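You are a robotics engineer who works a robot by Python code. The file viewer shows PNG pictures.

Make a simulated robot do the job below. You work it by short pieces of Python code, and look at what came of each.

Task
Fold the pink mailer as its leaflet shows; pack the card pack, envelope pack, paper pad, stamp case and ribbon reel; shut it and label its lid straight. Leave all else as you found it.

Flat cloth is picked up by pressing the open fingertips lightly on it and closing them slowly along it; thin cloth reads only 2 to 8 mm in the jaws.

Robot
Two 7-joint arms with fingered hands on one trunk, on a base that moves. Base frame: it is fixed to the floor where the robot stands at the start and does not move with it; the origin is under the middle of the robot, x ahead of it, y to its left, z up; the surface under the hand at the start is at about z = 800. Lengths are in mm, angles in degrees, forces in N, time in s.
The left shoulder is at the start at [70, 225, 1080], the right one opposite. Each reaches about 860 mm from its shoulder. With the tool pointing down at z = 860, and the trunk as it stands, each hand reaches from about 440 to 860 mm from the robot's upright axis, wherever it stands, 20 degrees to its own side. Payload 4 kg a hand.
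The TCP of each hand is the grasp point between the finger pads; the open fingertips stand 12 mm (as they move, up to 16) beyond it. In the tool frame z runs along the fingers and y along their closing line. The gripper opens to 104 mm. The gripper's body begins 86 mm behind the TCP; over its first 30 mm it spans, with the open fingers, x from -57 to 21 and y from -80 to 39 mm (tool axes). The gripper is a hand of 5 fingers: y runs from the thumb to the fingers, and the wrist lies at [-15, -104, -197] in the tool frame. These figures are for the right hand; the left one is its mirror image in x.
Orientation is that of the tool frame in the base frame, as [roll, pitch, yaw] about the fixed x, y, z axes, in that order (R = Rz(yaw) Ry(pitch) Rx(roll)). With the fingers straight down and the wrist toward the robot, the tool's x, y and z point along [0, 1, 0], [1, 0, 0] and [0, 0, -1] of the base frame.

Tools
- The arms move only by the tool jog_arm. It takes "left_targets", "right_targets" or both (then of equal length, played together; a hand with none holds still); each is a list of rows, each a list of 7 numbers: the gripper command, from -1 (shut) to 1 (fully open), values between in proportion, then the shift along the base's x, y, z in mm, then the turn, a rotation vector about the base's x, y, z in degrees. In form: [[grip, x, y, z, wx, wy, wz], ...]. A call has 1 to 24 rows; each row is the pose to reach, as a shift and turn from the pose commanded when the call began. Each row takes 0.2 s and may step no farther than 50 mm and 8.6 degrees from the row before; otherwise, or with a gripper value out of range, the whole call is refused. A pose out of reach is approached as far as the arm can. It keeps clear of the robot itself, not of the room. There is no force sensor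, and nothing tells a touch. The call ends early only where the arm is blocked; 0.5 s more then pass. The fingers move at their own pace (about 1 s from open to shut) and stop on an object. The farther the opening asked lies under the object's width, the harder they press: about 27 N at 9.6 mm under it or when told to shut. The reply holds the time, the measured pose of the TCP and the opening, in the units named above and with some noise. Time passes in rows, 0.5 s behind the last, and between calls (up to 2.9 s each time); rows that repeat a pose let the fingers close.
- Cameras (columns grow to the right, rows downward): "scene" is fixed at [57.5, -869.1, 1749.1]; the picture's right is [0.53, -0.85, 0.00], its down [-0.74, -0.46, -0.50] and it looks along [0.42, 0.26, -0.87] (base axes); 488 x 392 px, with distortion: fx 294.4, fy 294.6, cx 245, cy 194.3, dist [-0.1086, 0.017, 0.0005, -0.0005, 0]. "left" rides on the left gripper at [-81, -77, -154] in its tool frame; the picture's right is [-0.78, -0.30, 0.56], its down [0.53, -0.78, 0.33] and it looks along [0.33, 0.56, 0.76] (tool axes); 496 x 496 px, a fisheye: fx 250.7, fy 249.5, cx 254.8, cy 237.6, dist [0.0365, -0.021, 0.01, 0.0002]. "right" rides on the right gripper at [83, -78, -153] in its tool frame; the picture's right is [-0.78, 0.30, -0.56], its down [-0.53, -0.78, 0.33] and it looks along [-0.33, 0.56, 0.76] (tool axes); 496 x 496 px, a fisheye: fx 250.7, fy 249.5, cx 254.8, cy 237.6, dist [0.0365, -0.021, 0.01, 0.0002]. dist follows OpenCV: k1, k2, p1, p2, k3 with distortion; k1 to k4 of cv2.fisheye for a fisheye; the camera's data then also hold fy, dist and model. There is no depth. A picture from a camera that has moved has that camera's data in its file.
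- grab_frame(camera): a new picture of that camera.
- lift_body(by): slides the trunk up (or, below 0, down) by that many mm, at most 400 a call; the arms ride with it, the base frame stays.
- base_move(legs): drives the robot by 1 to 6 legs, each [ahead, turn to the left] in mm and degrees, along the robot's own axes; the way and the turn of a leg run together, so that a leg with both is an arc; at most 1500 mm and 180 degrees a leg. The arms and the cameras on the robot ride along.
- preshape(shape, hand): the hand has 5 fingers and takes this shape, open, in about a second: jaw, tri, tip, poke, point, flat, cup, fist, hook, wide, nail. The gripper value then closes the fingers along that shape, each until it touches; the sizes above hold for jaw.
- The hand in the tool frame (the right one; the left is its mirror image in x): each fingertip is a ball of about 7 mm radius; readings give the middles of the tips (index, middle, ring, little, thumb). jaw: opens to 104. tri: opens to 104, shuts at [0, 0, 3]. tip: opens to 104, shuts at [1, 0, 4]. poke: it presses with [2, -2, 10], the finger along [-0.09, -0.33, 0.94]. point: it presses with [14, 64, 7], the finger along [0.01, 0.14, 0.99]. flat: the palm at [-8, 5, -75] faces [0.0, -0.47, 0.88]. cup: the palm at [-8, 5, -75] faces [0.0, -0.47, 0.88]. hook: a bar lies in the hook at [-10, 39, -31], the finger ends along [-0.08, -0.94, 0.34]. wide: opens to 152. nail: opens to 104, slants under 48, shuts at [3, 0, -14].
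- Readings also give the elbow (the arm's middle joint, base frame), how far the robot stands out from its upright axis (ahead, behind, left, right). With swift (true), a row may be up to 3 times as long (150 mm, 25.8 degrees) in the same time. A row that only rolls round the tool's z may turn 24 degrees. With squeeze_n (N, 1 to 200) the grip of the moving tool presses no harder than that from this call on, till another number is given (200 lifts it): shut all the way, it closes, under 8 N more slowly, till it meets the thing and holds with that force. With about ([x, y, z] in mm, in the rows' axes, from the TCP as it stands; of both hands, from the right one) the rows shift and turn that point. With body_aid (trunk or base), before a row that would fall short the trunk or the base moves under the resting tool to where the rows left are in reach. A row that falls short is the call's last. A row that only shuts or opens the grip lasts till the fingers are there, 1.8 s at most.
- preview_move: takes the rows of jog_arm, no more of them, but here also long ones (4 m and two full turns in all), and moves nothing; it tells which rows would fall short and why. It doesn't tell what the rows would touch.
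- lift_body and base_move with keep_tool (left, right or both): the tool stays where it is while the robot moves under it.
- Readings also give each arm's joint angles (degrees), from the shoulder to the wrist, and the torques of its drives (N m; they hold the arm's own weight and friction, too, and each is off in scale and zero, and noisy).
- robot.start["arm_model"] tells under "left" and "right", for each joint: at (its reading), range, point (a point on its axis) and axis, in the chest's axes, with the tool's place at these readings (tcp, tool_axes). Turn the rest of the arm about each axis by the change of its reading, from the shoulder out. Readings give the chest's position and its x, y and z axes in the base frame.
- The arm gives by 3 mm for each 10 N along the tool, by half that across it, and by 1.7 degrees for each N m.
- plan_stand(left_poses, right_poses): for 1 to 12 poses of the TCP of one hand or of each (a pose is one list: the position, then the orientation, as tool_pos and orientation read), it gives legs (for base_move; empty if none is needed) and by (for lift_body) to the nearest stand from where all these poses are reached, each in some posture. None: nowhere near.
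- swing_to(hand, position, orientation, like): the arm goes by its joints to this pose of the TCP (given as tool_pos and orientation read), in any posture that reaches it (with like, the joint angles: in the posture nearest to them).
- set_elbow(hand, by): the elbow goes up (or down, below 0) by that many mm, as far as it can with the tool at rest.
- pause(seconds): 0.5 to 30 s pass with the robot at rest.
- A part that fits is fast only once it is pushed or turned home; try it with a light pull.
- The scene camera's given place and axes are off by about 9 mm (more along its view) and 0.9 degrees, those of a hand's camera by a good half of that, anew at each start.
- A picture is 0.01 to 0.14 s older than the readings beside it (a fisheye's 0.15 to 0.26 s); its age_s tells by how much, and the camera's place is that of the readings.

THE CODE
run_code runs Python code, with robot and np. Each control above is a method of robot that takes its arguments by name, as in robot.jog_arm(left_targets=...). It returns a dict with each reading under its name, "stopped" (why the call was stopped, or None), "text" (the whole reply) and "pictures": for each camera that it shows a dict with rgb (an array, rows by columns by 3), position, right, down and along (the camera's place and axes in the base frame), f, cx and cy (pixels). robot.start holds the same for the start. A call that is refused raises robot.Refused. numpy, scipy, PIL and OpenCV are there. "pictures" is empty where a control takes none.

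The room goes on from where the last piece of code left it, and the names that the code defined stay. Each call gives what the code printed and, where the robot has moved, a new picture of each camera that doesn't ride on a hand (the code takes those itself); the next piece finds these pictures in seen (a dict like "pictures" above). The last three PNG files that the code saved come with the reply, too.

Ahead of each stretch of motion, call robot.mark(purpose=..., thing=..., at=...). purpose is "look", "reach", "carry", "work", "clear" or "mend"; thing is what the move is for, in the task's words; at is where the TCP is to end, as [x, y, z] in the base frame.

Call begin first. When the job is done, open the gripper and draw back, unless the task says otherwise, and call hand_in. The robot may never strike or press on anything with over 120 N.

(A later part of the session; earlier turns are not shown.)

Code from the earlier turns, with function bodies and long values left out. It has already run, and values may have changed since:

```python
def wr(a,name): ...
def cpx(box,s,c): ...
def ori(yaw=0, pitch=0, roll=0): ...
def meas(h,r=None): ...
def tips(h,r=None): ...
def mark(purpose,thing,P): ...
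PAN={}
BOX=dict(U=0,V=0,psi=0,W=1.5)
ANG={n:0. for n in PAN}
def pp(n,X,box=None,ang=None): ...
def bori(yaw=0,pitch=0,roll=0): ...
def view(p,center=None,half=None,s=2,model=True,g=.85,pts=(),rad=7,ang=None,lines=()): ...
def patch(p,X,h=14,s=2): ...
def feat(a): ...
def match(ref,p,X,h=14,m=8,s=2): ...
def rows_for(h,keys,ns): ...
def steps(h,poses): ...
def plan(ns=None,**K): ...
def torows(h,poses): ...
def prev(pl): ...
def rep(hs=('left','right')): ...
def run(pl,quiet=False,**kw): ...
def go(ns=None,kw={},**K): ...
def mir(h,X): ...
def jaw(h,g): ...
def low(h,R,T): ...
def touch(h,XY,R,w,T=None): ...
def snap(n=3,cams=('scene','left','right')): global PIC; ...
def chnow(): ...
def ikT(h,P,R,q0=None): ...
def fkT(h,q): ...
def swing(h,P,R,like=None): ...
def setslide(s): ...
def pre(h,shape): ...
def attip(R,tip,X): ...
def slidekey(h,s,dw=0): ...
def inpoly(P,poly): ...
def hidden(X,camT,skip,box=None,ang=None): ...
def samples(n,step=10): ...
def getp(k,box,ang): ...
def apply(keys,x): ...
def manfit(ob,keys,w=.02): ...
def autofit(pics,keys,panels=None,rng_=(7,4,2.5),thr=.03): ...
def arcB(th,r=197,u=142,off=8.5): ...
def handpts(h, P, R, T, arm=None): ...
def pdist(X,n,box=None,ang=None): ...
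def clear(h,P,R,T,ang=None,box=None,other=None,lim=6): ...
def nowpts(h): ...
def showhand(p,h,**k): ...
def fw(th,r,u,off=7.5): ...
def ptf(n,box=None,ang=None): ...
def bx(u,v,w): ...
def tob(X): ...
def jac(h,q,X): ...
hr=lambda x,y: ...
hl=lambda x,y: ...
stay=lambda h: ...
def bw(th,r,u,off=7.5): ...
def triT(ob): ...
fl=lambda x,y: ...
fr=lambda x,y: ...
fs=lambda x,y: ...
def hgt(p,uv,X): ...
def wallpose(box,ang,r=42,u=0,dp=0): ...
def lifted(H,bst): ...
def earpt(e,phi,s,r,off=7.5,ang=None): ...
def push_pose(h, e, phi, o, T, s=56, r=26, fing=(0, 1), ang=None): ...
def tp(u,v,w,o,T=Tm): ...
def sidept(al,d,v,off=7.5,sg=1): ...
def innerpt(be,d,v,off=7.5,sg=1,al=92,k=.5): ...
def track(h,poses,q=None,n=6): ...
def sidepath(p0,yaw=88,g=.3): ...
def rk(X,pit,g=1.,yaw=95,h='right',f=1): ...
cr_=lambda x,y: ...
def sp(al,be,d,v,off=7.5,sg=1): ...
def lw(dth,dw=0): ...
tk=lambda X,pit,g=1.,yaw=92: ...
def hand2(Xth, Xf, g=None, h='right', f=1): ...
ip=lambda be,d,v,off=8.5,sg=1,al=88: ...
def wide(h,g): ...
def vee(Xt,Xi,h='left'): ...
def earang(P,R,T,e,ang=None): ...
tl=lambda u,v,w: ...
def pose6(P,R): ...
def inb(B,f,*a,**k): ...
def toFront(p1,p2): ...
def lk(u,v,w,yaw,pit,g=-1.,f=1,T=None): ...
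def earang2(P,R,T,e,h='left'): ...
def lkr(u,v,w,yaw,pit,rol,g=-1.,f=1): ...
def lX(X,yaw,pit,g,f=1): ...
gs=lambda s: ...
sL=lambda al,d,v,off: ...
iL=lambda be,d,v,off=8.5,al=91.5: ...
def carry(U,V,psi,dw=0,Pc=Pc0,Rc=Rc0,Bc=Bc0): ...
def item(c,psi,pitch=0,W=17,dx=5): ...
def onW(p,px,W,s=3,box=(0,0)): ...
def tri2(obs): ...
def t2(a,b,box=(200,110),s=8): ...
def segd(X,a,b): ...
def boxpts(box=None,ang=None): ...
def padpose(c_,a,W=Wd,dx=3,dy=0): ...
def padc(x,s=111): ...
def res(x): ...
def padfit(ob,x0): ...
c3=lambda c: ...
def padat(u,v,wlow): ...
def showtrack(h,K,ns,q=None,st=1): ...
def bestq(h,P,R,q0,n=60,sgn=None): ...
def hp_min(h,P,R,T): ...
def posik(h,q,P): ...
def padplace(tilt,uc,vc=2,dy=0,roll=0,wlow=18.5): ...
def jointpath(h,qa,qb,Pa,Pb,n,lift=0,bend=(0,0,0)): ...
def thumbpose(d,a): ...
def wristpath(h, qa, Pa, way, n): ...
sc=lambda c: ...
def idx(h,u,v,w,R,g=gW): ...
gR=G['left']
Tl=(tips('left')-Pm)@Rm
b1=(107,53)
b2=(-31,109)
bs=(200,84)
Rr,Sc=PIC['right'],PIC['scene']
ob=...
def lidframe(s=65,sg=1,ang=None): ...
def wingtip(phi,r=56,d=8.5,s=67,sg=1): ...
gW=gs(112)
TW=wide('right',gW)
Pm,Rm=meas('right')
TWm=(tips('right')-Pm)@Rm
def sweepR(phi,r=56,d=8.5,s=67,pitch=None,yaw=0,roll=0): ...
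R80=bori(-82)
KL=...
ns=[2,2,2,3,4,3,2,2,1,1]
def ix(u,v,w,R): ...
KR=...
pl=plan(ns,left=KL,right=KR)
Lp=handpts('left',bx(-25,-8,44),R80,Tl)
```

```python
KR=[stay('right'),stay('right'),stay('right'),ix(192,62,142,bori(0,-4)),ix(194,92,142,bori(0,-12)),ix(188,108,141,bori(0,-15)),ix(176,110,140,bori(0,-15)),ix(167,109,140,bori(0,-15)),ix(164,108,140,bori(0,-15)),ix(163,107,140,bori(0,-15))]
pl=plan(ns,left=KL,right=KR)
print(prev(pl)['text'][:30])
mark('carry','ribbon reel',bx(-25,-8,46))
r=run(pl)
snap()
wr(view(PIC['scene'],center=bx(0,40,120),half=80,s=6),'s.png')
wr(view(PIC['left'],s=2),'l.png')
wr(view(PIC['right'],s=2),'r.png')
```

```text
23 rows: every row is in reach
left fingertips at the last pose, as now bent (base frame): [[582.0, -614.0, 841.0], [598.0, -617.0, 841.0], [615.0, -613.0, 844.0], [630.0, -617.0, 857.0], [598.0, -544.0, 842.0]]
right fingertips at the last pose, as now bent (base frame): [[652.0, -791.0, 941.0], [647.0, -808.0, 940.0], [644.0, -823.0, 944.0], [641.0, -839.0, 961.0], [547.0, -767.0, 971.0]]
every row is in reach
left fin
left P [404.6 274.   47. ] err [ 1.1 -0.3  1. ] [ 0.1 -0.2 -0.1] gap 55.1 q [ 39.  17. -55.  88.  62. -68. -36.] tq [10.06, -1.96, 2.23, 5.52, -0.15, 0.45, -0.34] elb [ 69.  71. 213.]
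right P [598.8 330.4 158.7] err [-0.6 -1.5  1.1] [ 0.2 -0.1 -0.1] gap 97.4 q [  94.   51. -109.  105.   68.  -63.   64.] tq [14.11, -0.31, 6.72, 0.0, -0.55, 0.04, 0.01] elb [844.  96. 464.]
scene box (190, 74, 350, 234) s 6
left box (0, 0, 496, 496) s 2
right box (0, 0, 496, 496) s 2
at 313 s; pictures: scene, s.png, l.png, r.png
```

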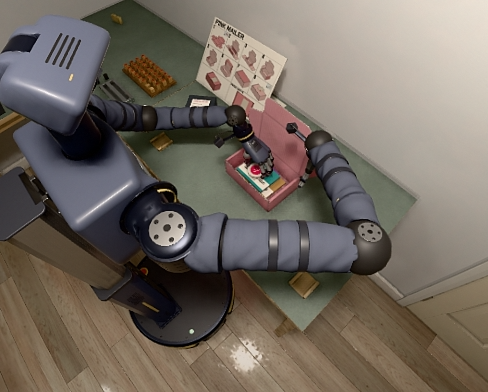

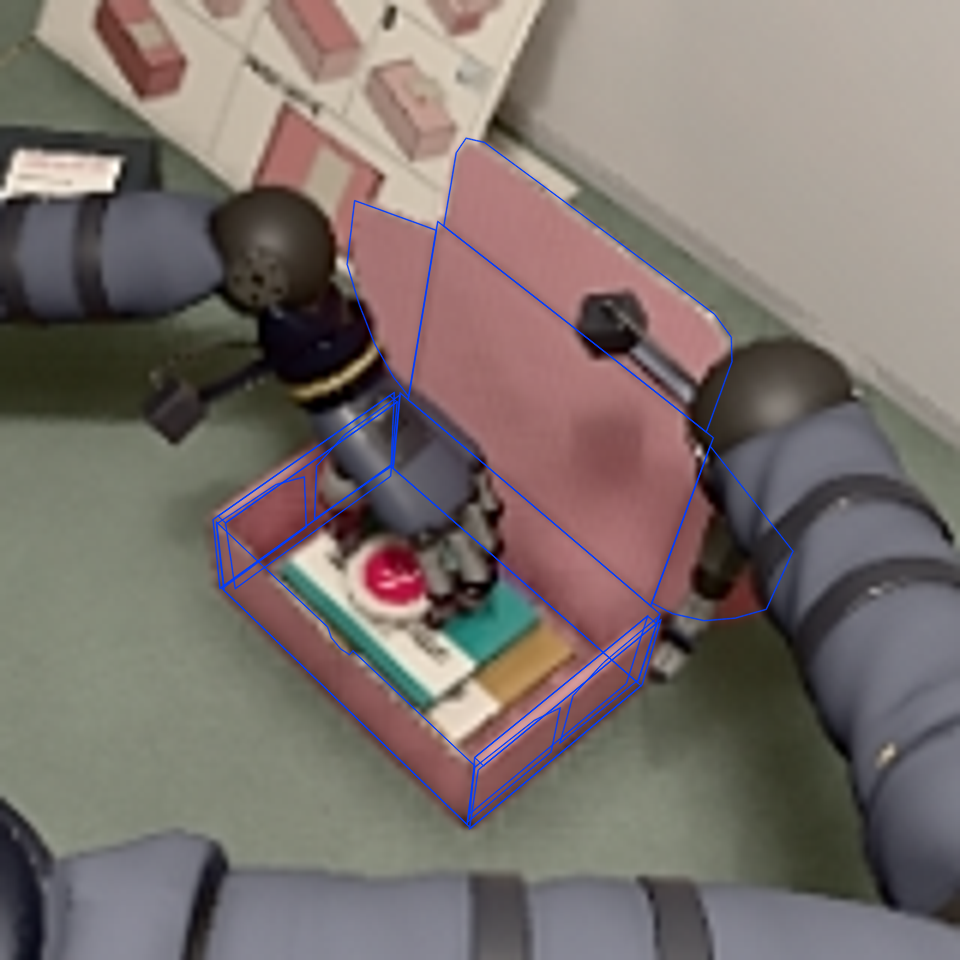

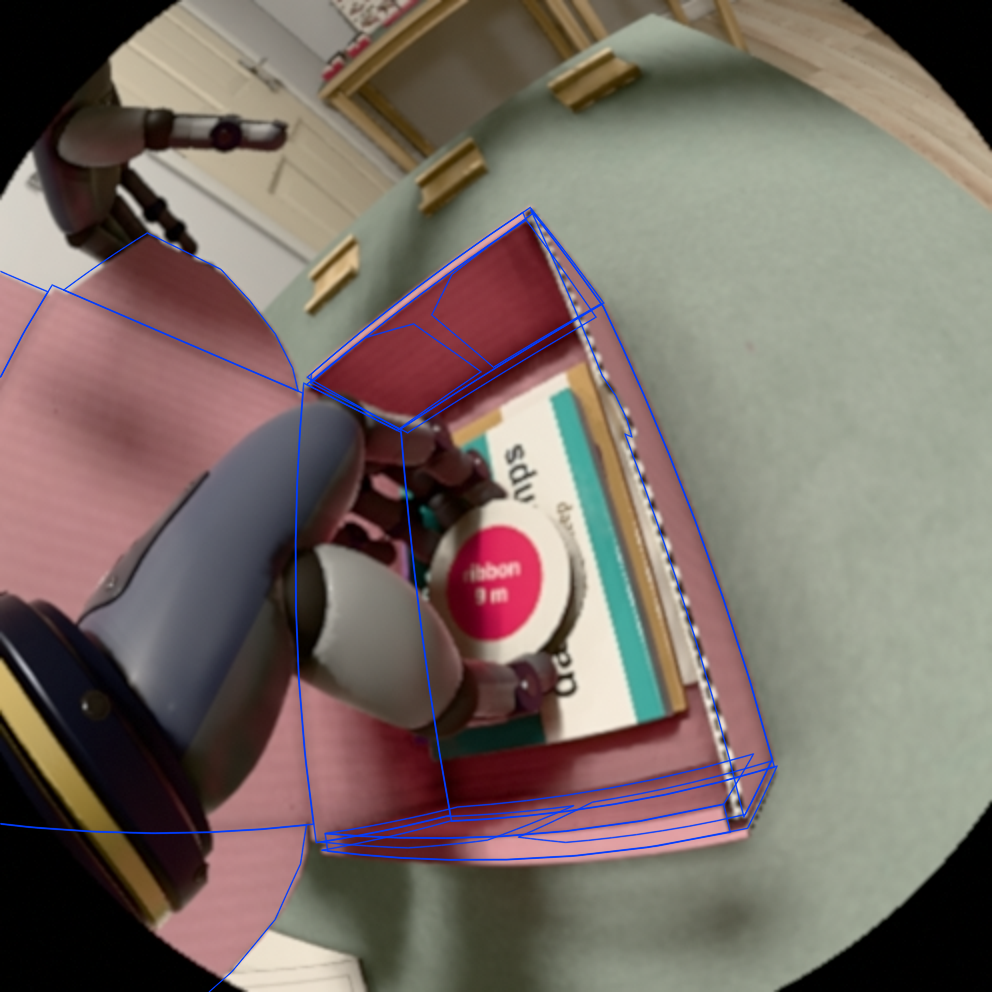

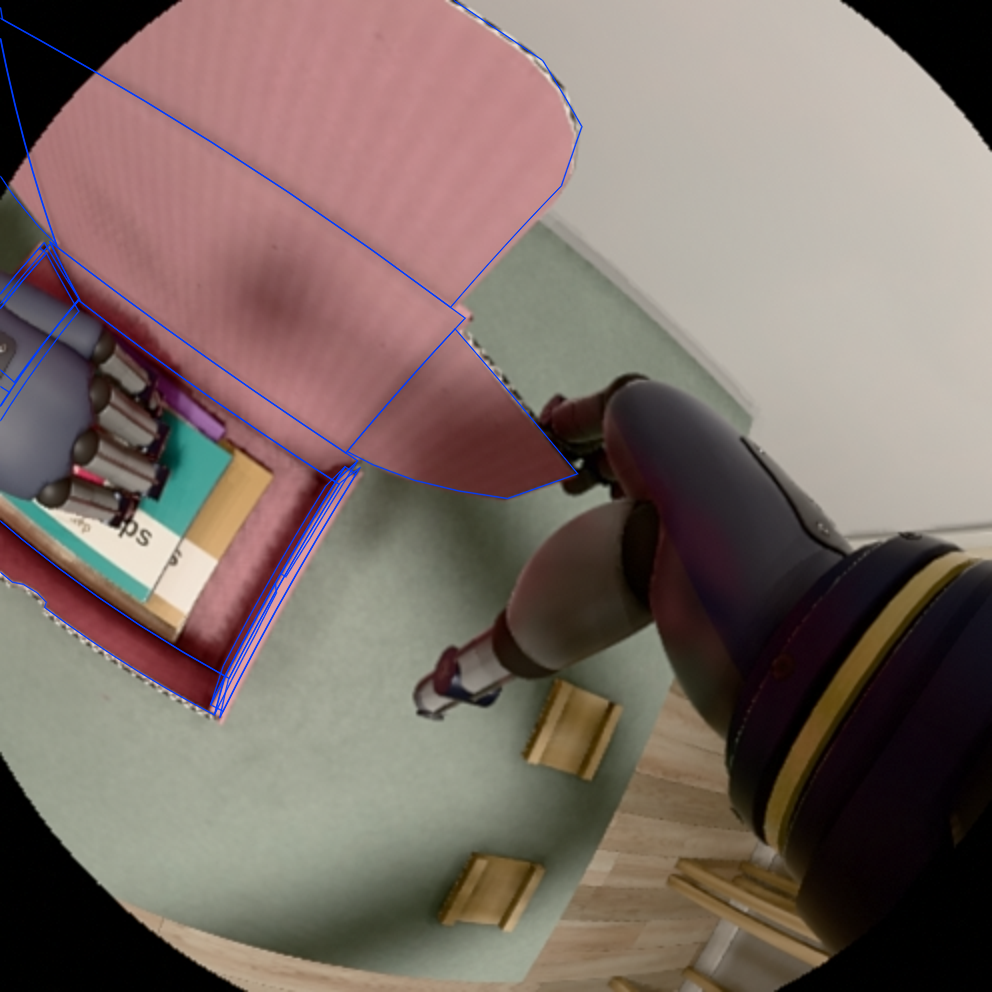

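```python
def sweepR(phi,r=None,d=8.5,s=None,pitch=None,yaw=0,roll=0):
    if pitch is None: pitch=np.interp(phi,[0,30,85,165],[-15,-14,0,25])
    if r is None: r=np.interp(phi,[0,60,110,150],[57,57,53,52])
    if s is None: s=np.interp(phi,[0,60,120],[66,66,75])
    R=bori(yaw,pitch,roll); X=wingtip(phi,r,d,s)
    return X-R@TWm[0],R,gW
Ph=bx(-25,-8,38.5)
phis=[0,12,26,42,60,80,100,120,137,150]
KR=[ix(162,103,140,bori(0,-15))]+[sweepR(p) for p in phis]
KL=[(Ph,R80,gR)]*len(KR)
ns=[2]+[1]*len(phis)
pl=plan(ns,left=KL,right=KR)
print(prev(pl)['text'][:30],len(pl['right']))
mark('work','right wing of the pink mailer',KR[-1][0])
r=run(pl)
snap()
a=dict(ANG);a['wR']=145
wr(view(PIC['scene'],center=bx(0,40,120),half=80,s=6,ang=a),'s.png')
wr(view(PIC['left'],s=2,ang=a),'l.png')
wr(view(PIC['right'],s=2,ang=a),'r.png')
```

```text
12 rows: every row is in reach
left fingertips at the last pose, as now bent (base frame): [[582.0, -613.0, 834.0], [598.0, -617.0, 834.0], [615.0, -613.0, 837.0], [630.0, -616.0, 850.0], [598.0, -544.0, 835.0]]
right fingertips at the last pose, as now bent (base frame): [[628.0, -681.0, 955.0], [623.0, -698.0, 955.0], [617.0, -713.0, 958.0], [605.0, -726.0, 974.0], [524.0, -657.0, 917.0]]
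every row is in reach
left fin 12
left P [405.7 274.5  47.2] err [2.2 0.2 8.7] [ 0.2 -0.2 -0.1] gap 55.0 q [ 39.  16. -55.  88.  61. -68. -36.] tq [5.45, 0.97, -0.5, 1.97, -1.03, -0.37, -0.53] elb [ 71.  68. 207.]
right P [499.1 278.4 140.6] err [-0.4 -0.9  2.9] [ 0.4 -0.1 -0.1] gap 95.4 q [  80.   41. -115.  130.    5.  -86.  110.] tq [12.93, 0.04, 5.91, 1.43, -1.37, -0.56, 0.03] elb [800. 127. 397.]
scene box (190, 74, 350, 234) s 6
left box (0, 0, 496, 496) s 2
right box (0, 0, 496, 496) s 2
at 316 s; pictures: scene, s.png, l.png, r.png
```

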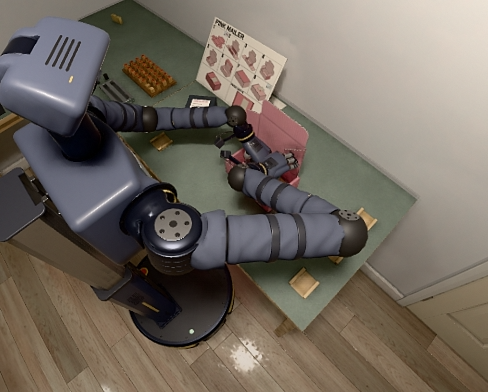

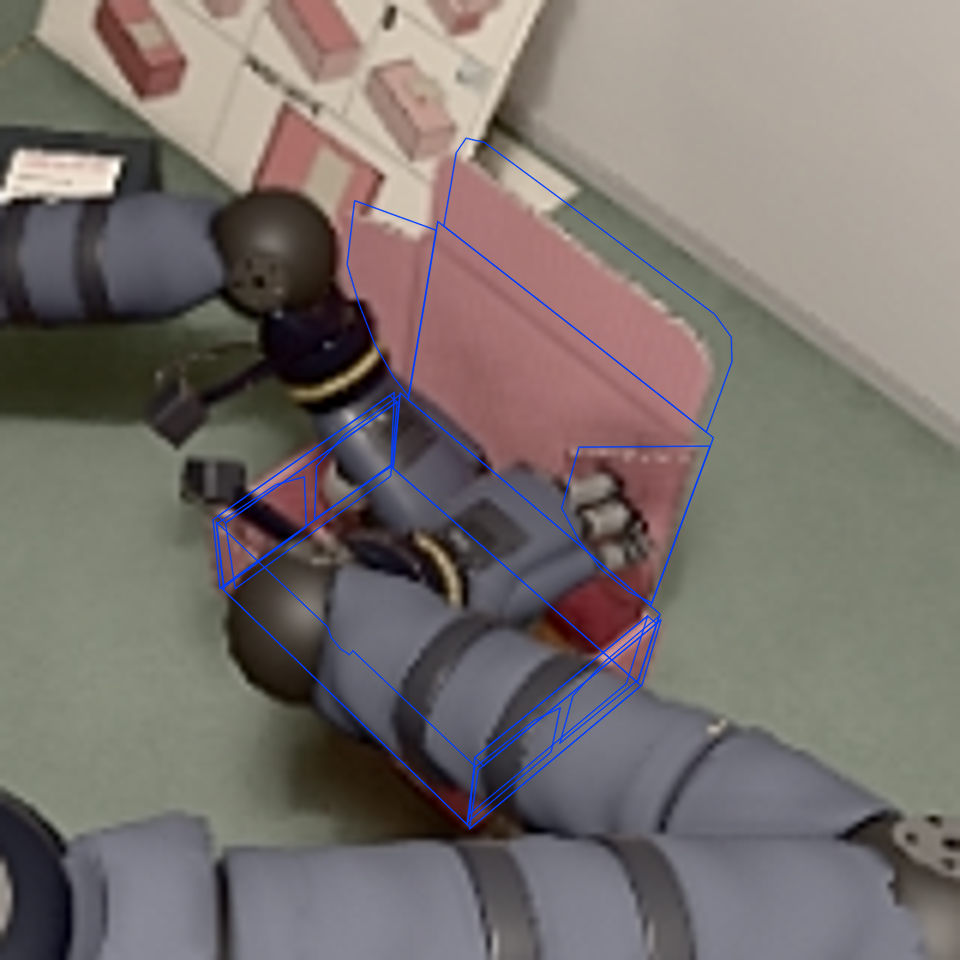

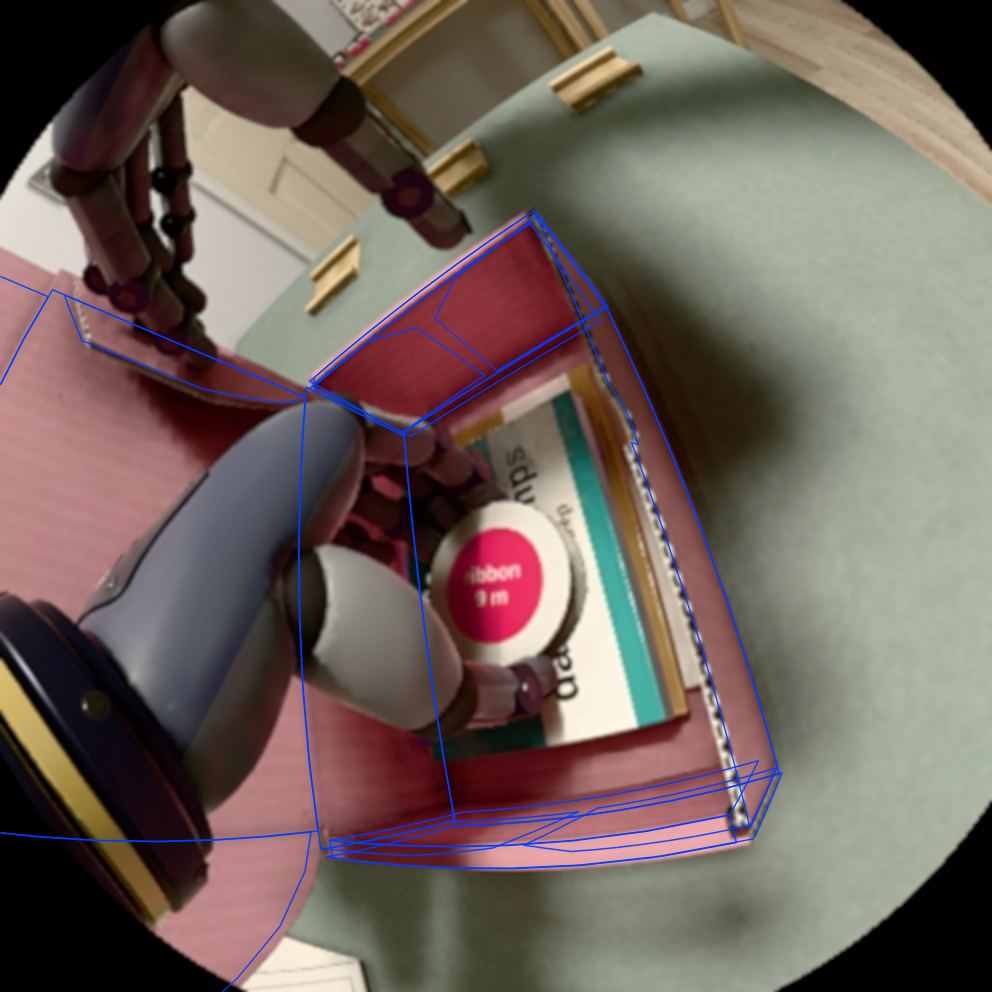

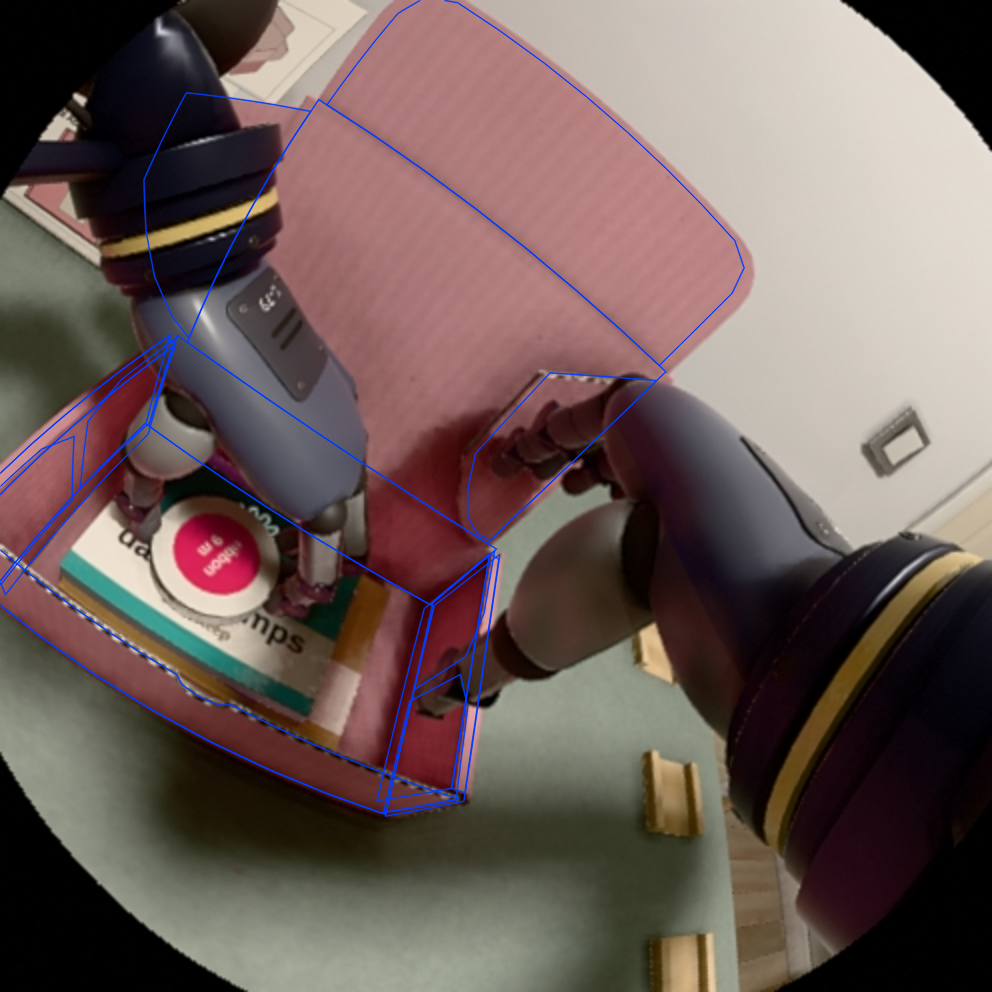

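```python
ANG['wR']=150; ANG['lid']=0
Lf,Rr,Sc=PIC['left'],PIC['right'],PIC['scene']
wr(view(Lf,center=bx(70,60,140),half=70,s=7,model=False),'l.png')
wr(view(Rr,center=bx(70,60,170),half=110,s=4,model=False),'r.png')
wr(view(Sc,center=bx(0,60,170),half=60,s=8,model=False),'s.png')
```

```text
left box (32, 117, 172, 257) s 7
right box (162, 102, 382, 322) s 4
scene box (215, 82, 335, 202) s 8
at 316 s; pictures: l.png, r.png, s.png
```

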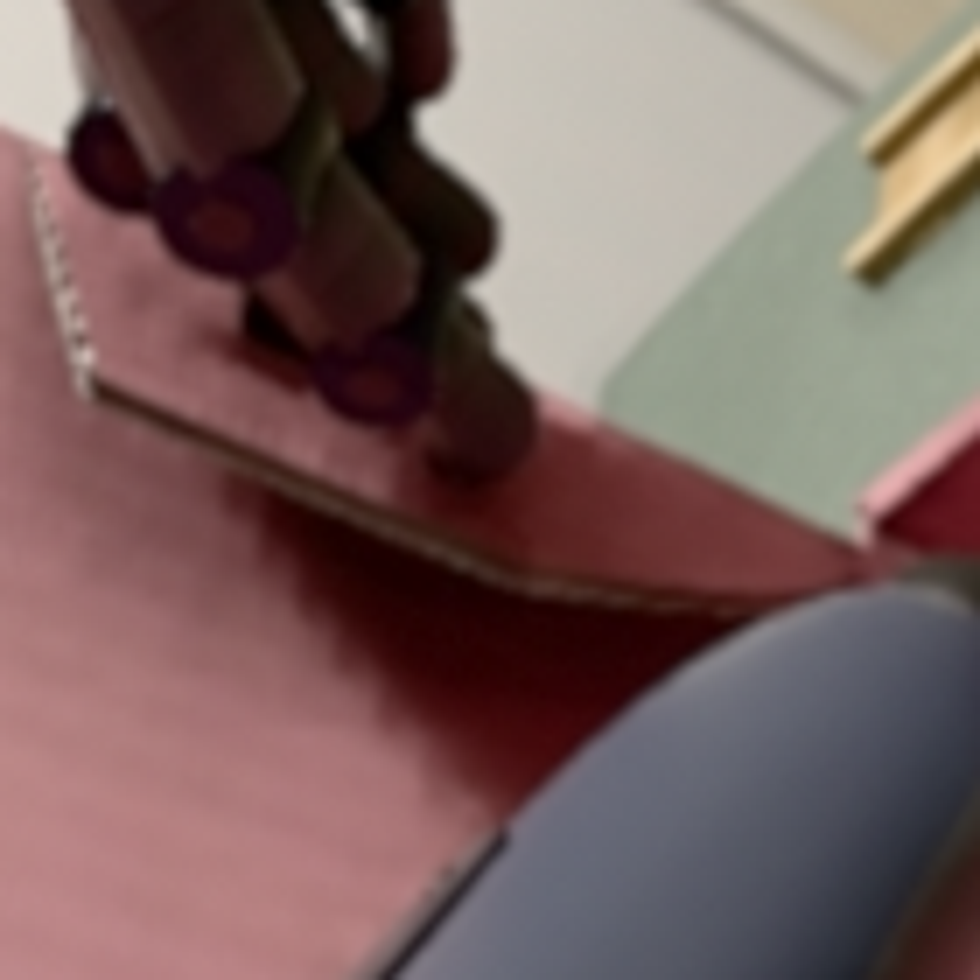

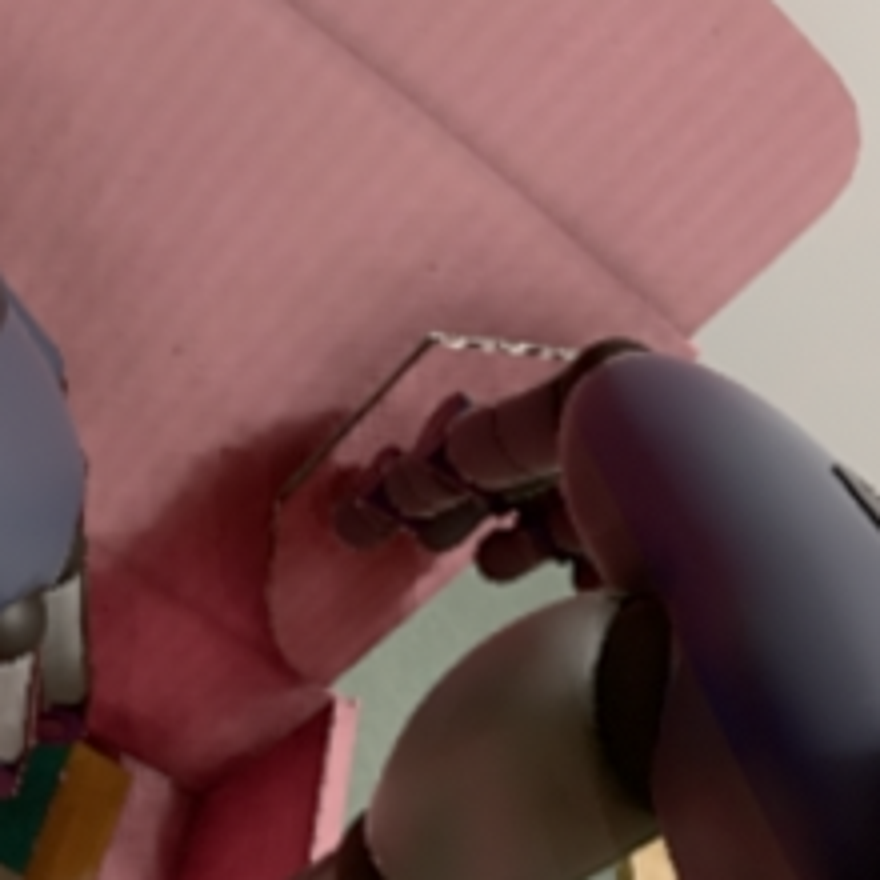

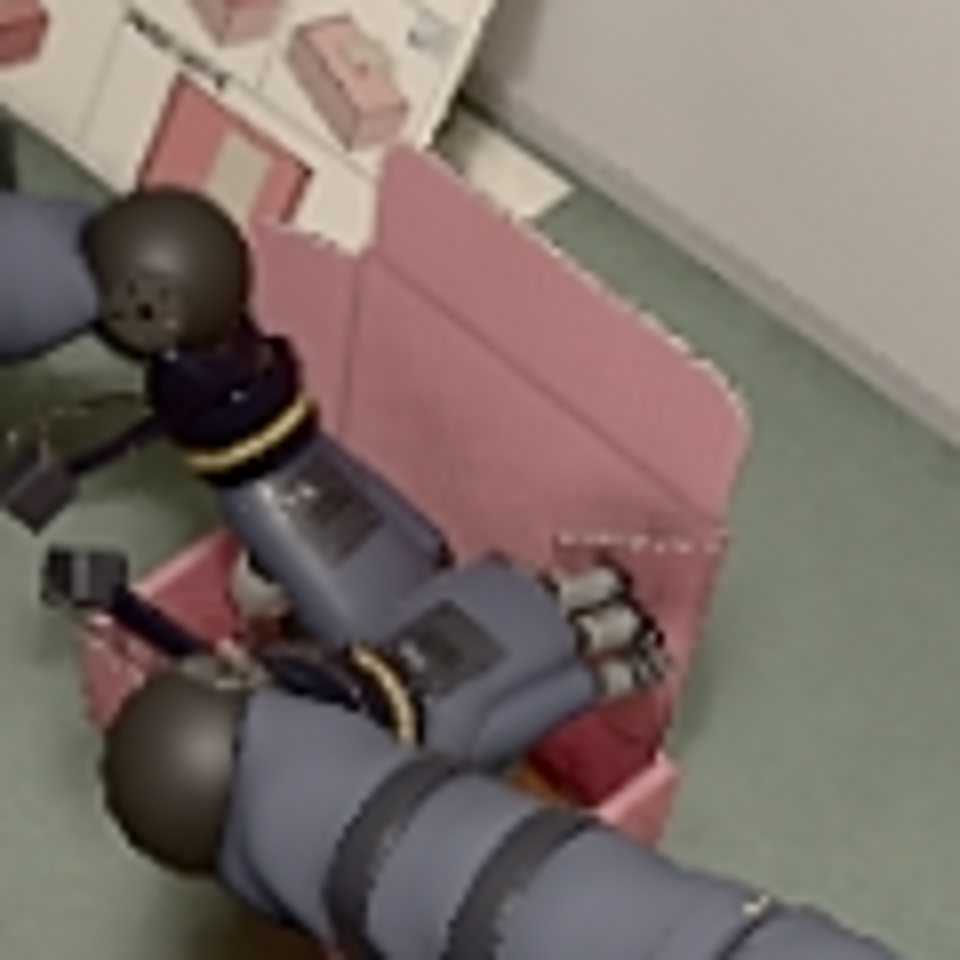

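```python
bl,br,bs=(32,117),(162,102),(215,82)
ob=[(Lf,'wR',[171.5,264,0],cpx(bl,7,(90,388))),(Lf,'wR',[171.5,214,0],cpx(bl,7,(530,590))),
    (Rr,'wR',[171.5,264,0],cpx(br,4,(432,336))),(Rr,'wR',[171.5,214,0],cpx(br,4,(280,502))),
    (Rr,'tuck',[100,293.5,0],cpx(br,4,(692,336))),
    (Sc,'wR',[171.5,264,0],cpx(bs,8,(556,538))),(Sc,'tuck',[-100,293.5,0],cpx(bs,8,(374,245))),(Sc,'wL',[-171.5,264,0],cpx(bs,8,(255,215))),
    (Lf,'lid',[105,293.5,0],(31,135.5)),(Rr,'lid',[-105,293.5,0],(153,48))]
manfit(ob,['lid','wR','wL'])
wr(view(Lf,s=2),'l.png');wr(view(Rr,s=2),'r.png');wr(view(Sc,center=bx(0,60,170),half=60,s=8),'s.png')
C,e,n,a=lidframe(75); X=tips('right')[0]-C; print(X@e,X@n,X@a)
```

```text
{'lid': 1.1, 'wR': 151.1, 'wL': 0.7} [-0.7 -0.7 -4.1 -1.6 -1.2  2.1  0.2 -1.3 -2.7  1.6  0.  -0.2 -0.6  0.6 -0.1 -0.2 -2.3 -1.3 -0.2 -0.4]
left box (0, 0, 496, 496) s 2
right box (0, 0, 496, 496) s 2
scene box (215, 82, 335, 202) s 8
-42.26089107147956 36.32475817929694 0.03758056005741012
at 316 s; pictures: l.png, r.png, s.png
```

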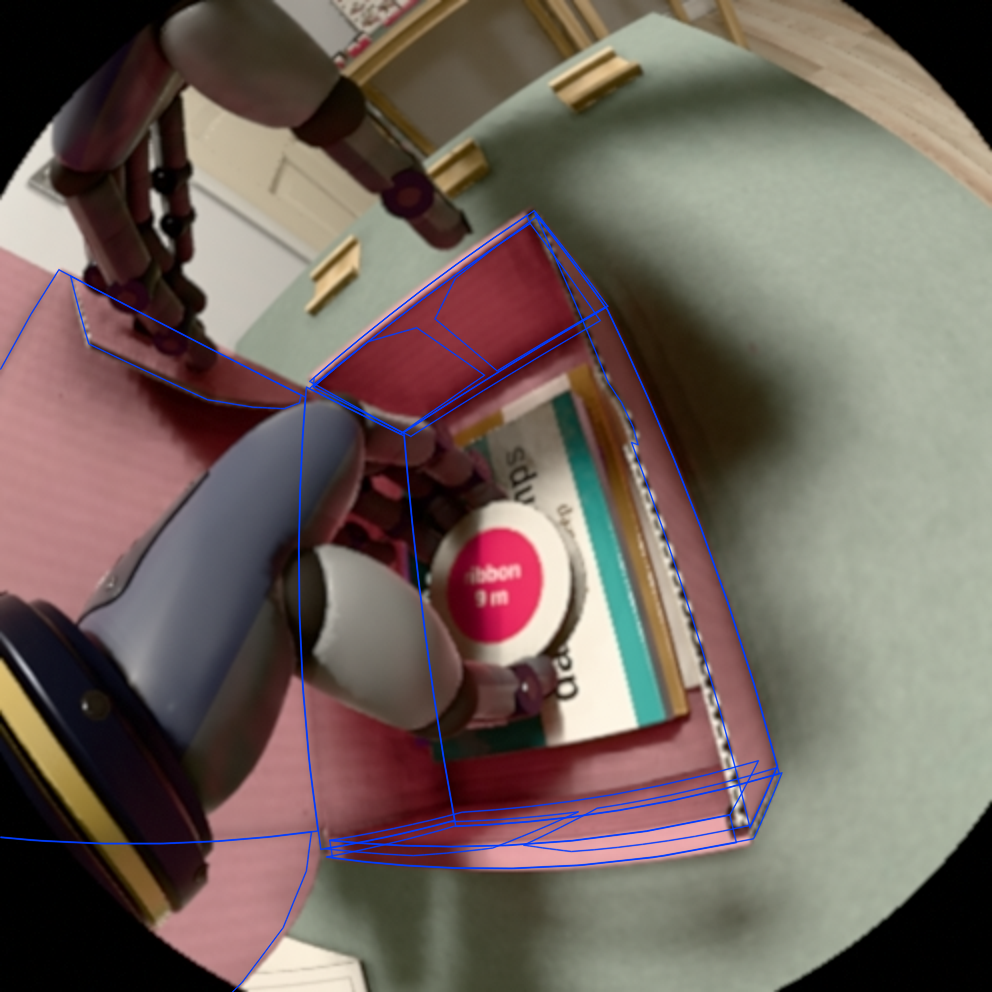

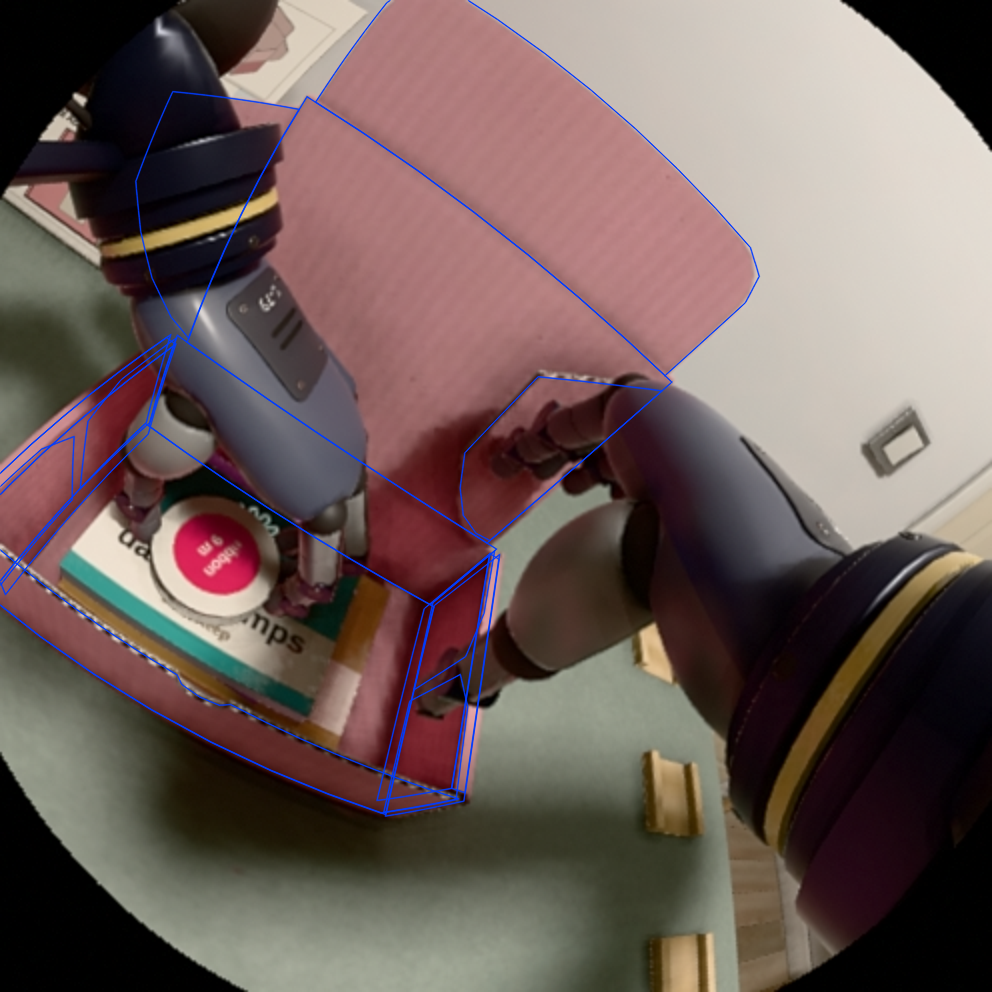

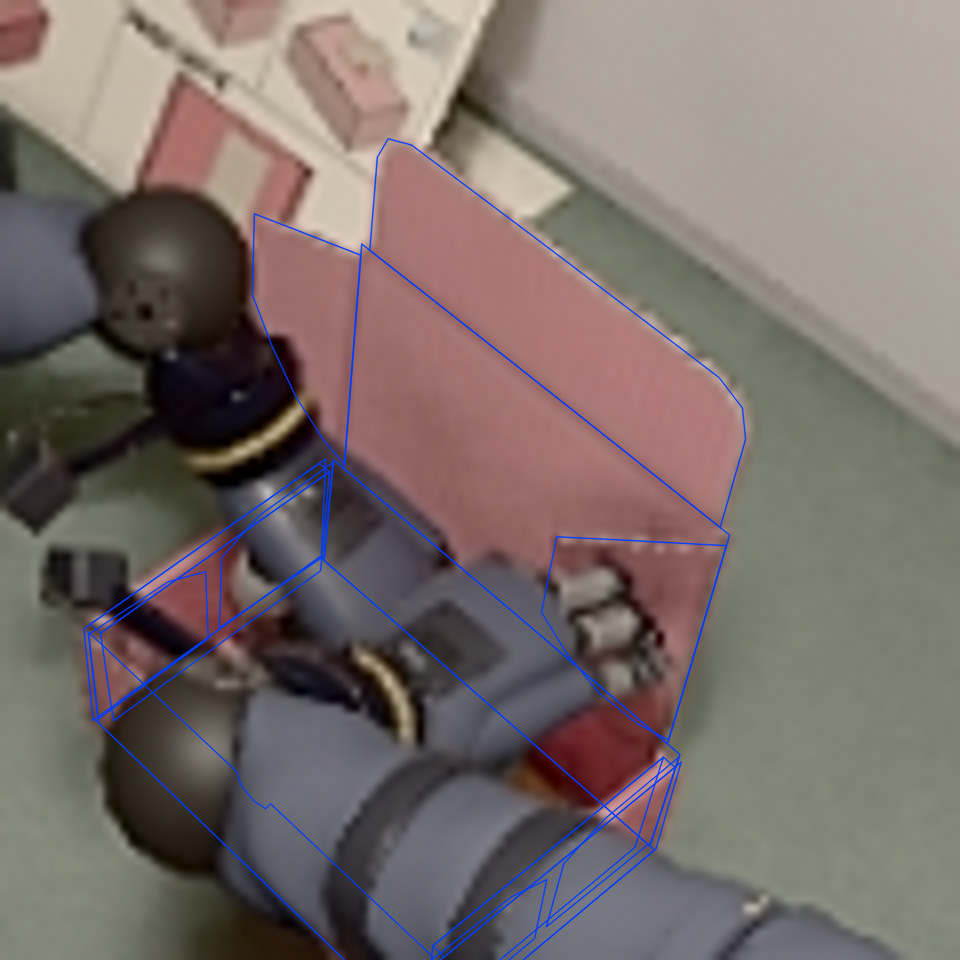

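```python
P,R,g=sweepR(168,r=51,d=8,s=73,pitch=26)
a=dict(ANG);a['wR']=168
print(clear('right',P,R,TWm,ang=a,other=nowpts('left'),lim=8),np.round(tob(P)))
mark('work','right wing of the pink mailer',P)
r=go([2],right=[(P,R,g)])
snap()
Lf,Rr,Sc=PIC['left'],PIC['right'],PIC['scene']
ANG['wR']=167
wr(view(Lf,center=bx(70,60,140),half=70,s=7),'l.png')
wr(view(Rr,center=bx(70,60,170),half=110,s=4),'r.png')
wr(view(Sc,center=bx(0,60,170),half=60,s=8),'s.png')
```

```text
{'wR:f0': 0.2, 'wR:f1': 3.7, 'hands': (35, 'th')} [ 63.   9. 128.]
left P [405.7 274.6  47.2] err [2.1 0.3 8.7] [ 0.2 -0.2 -0.1] gap 55.0 q [ 39.  16. -55.  88.  61. -68. -36.] tq [5.29, 1.05, -0.32, 2.16, -0.93, -0.3, -0.61] elb [ 70.  72. 211.]
right P [491.  288.7 130.2] err [-1.3 -0.6  2.6] [ 0.2 -0.1  0. ] gap 95.0 q [  77.   38. -118.  126.   -3.  -89.  113.] tq [13.35, 1.56, 5.27, 1.77, -1.16, -0.56, 0.0] elb [790. 133. 381.]
left box (32, 117, 172, 257) s 7
right box (172, 108, 392, 328) s 4
scene box (215, 82, 335, 202) s 8
at 318 s; pictures: scene, l.png, r.png, s.png
```

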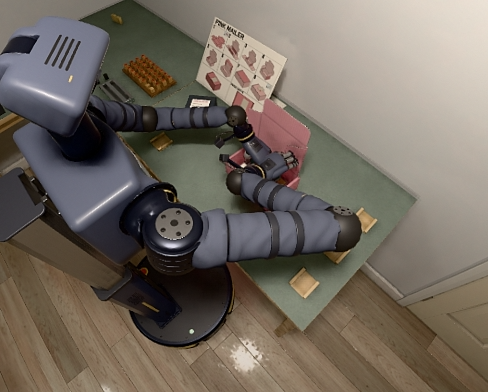

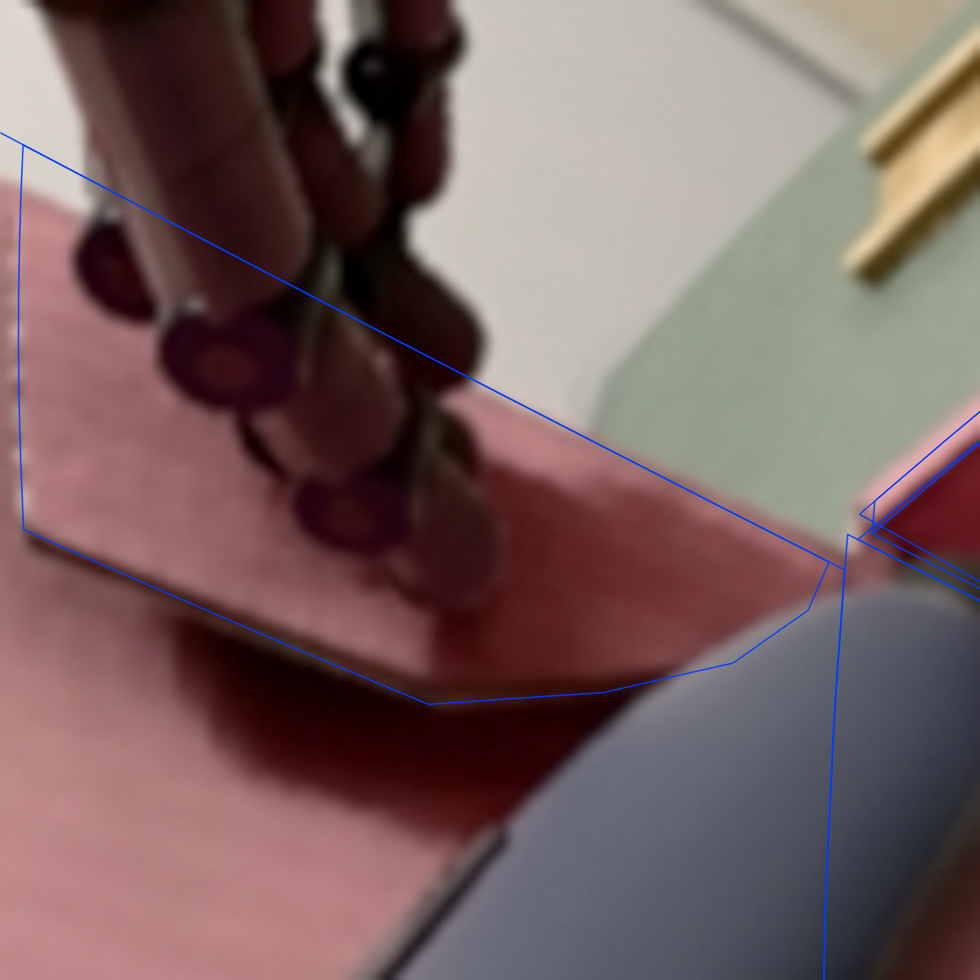

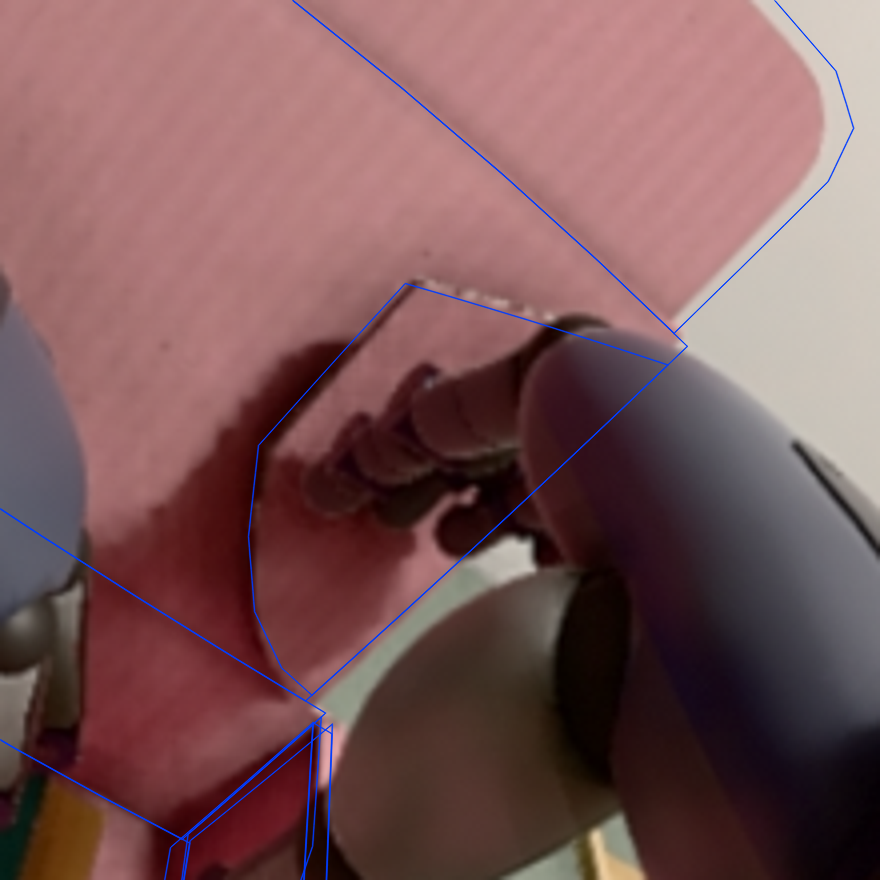

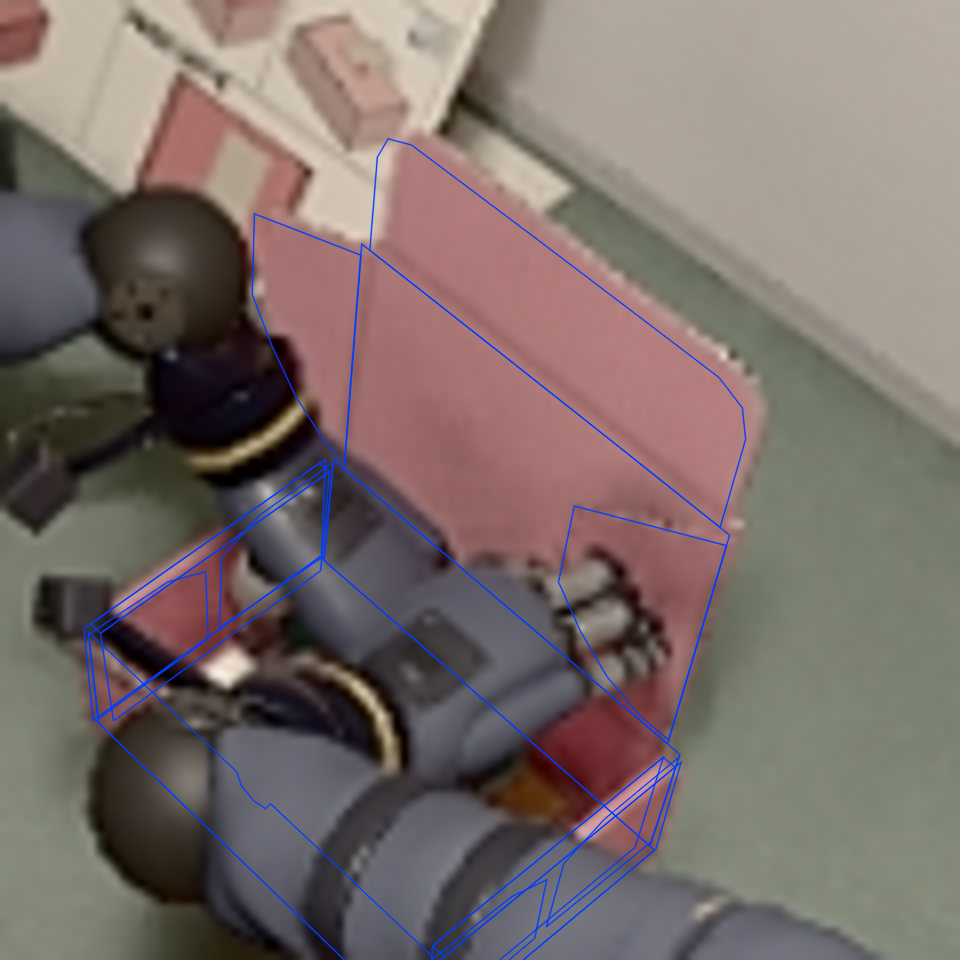

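```python
P0,R0,_=stay('right')
dv=bx(0,1,0)-bx(0,0,0); du=bx(1,0,0)-bx(0,0,0); dw=np.array([0,0,1.])
K=[(P0+10*dv-1*du,R0,gW),(P0+11*dv-1*du,R0,gW),ix(66,35,150,bori(4,22)),ix(78,-5,152,bori(12,14)),ix(84,-28,150,bori(22,8))]
ns=[1,1,2,2,2]
pl=plan(ns,right=K)
a=dict(ANG); a['wR']=180
for P,R,g in pl['right']: print(np.round(tob(P+R@TWm[0])),clear('right',P,R,TWm,ang=a,other=nowpts('left'),lim=8))
print(prev(pl)['text'][:30])
mark('work','right wing of the pink mailer',K[-1][0])
r=run(pl)
snap()
Lf,Rr,Sc=PIC['left'],PIC['right'],PIC['scene']
ANG['wR']=87; ANG['lid']=6
wr(view(Lf,s=2),'l.png');wr(view(Rr,s=2),'r.png');wr(view(Sc,center=bx(0,60,170),half=60,s=8),'s.png')
```

```text
[ 56.  71. 149.] {'lid:f2': 1.5, 'lid:f0': 0.7, 'lid:f1': 0.5, 'wR:f2': 1.5, 'wR:f0': 0.7, 'wR:f1': 0.5, 'hands': (29, 'th')}
[ 56.  72. 149.] {'lid:f2': 0.5, 'lid:f0': -0.3, 'lid:f1': -0.5, 'wR:f2': 0.5, 'wR:f0': -0.3, 'wR:f1': -0.5, 'hands': (29, 'th')}
[ 59.  58. 150.] {'hands': (42, 'th')}
[ 66.  35. 150.] {'hands': (53, 'f0')}
[ 72.  14. 151.] {'hands': (55, 'f0')}
[ 78.  -5. 152.] {'hands': (60, 'f0')}
[ 82. -19. 151.] {'hands': (63, 'f0')}
[ 84. -28. 150.] {'hands': (65, 'f0')}
8 rows: every row is in reach
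right fingertips at the last pose, as now bent (base frame): [[538.0, -678.0, 947.0], [547.0, -694.0, 950.0], [548.0, -710.0, 954.0], [545.0, -727.0, 971.0], [434.0, -695.0, 936.0]]
every row is in reach
right fi
left P [405.8 274.6  47.2] err [2.2 0.3 8.7] [ 0.2 -0.2 -0.1] gap 55.0 q [ 39.  16. -55.  88.  61. -68. -36.] tq [4.96, 1.21, -0.56, 1.84, -0.84, -0.24, -0.62] elb [ 74.  69. 209.]
right P [537.3 203.3 145.3] err [-0.9  1.3 -0.1] [ 0.3  0.1 -0.1] gap 96.9 q [  91.   62. -124.  141.   14.  -58.   88.] tq [9.21, 0.29, 4.95, 2.43, -0.88, -0.07, 0.02] elb [883.  47. 444.]
left box (0, 0, 496, 496) s 2
right box (0, 0, 496, 496) s 2
scene box (215, 82, 335, 202) s 8
at 320 s; pictures: scene, l.png, r.png, s.png
```

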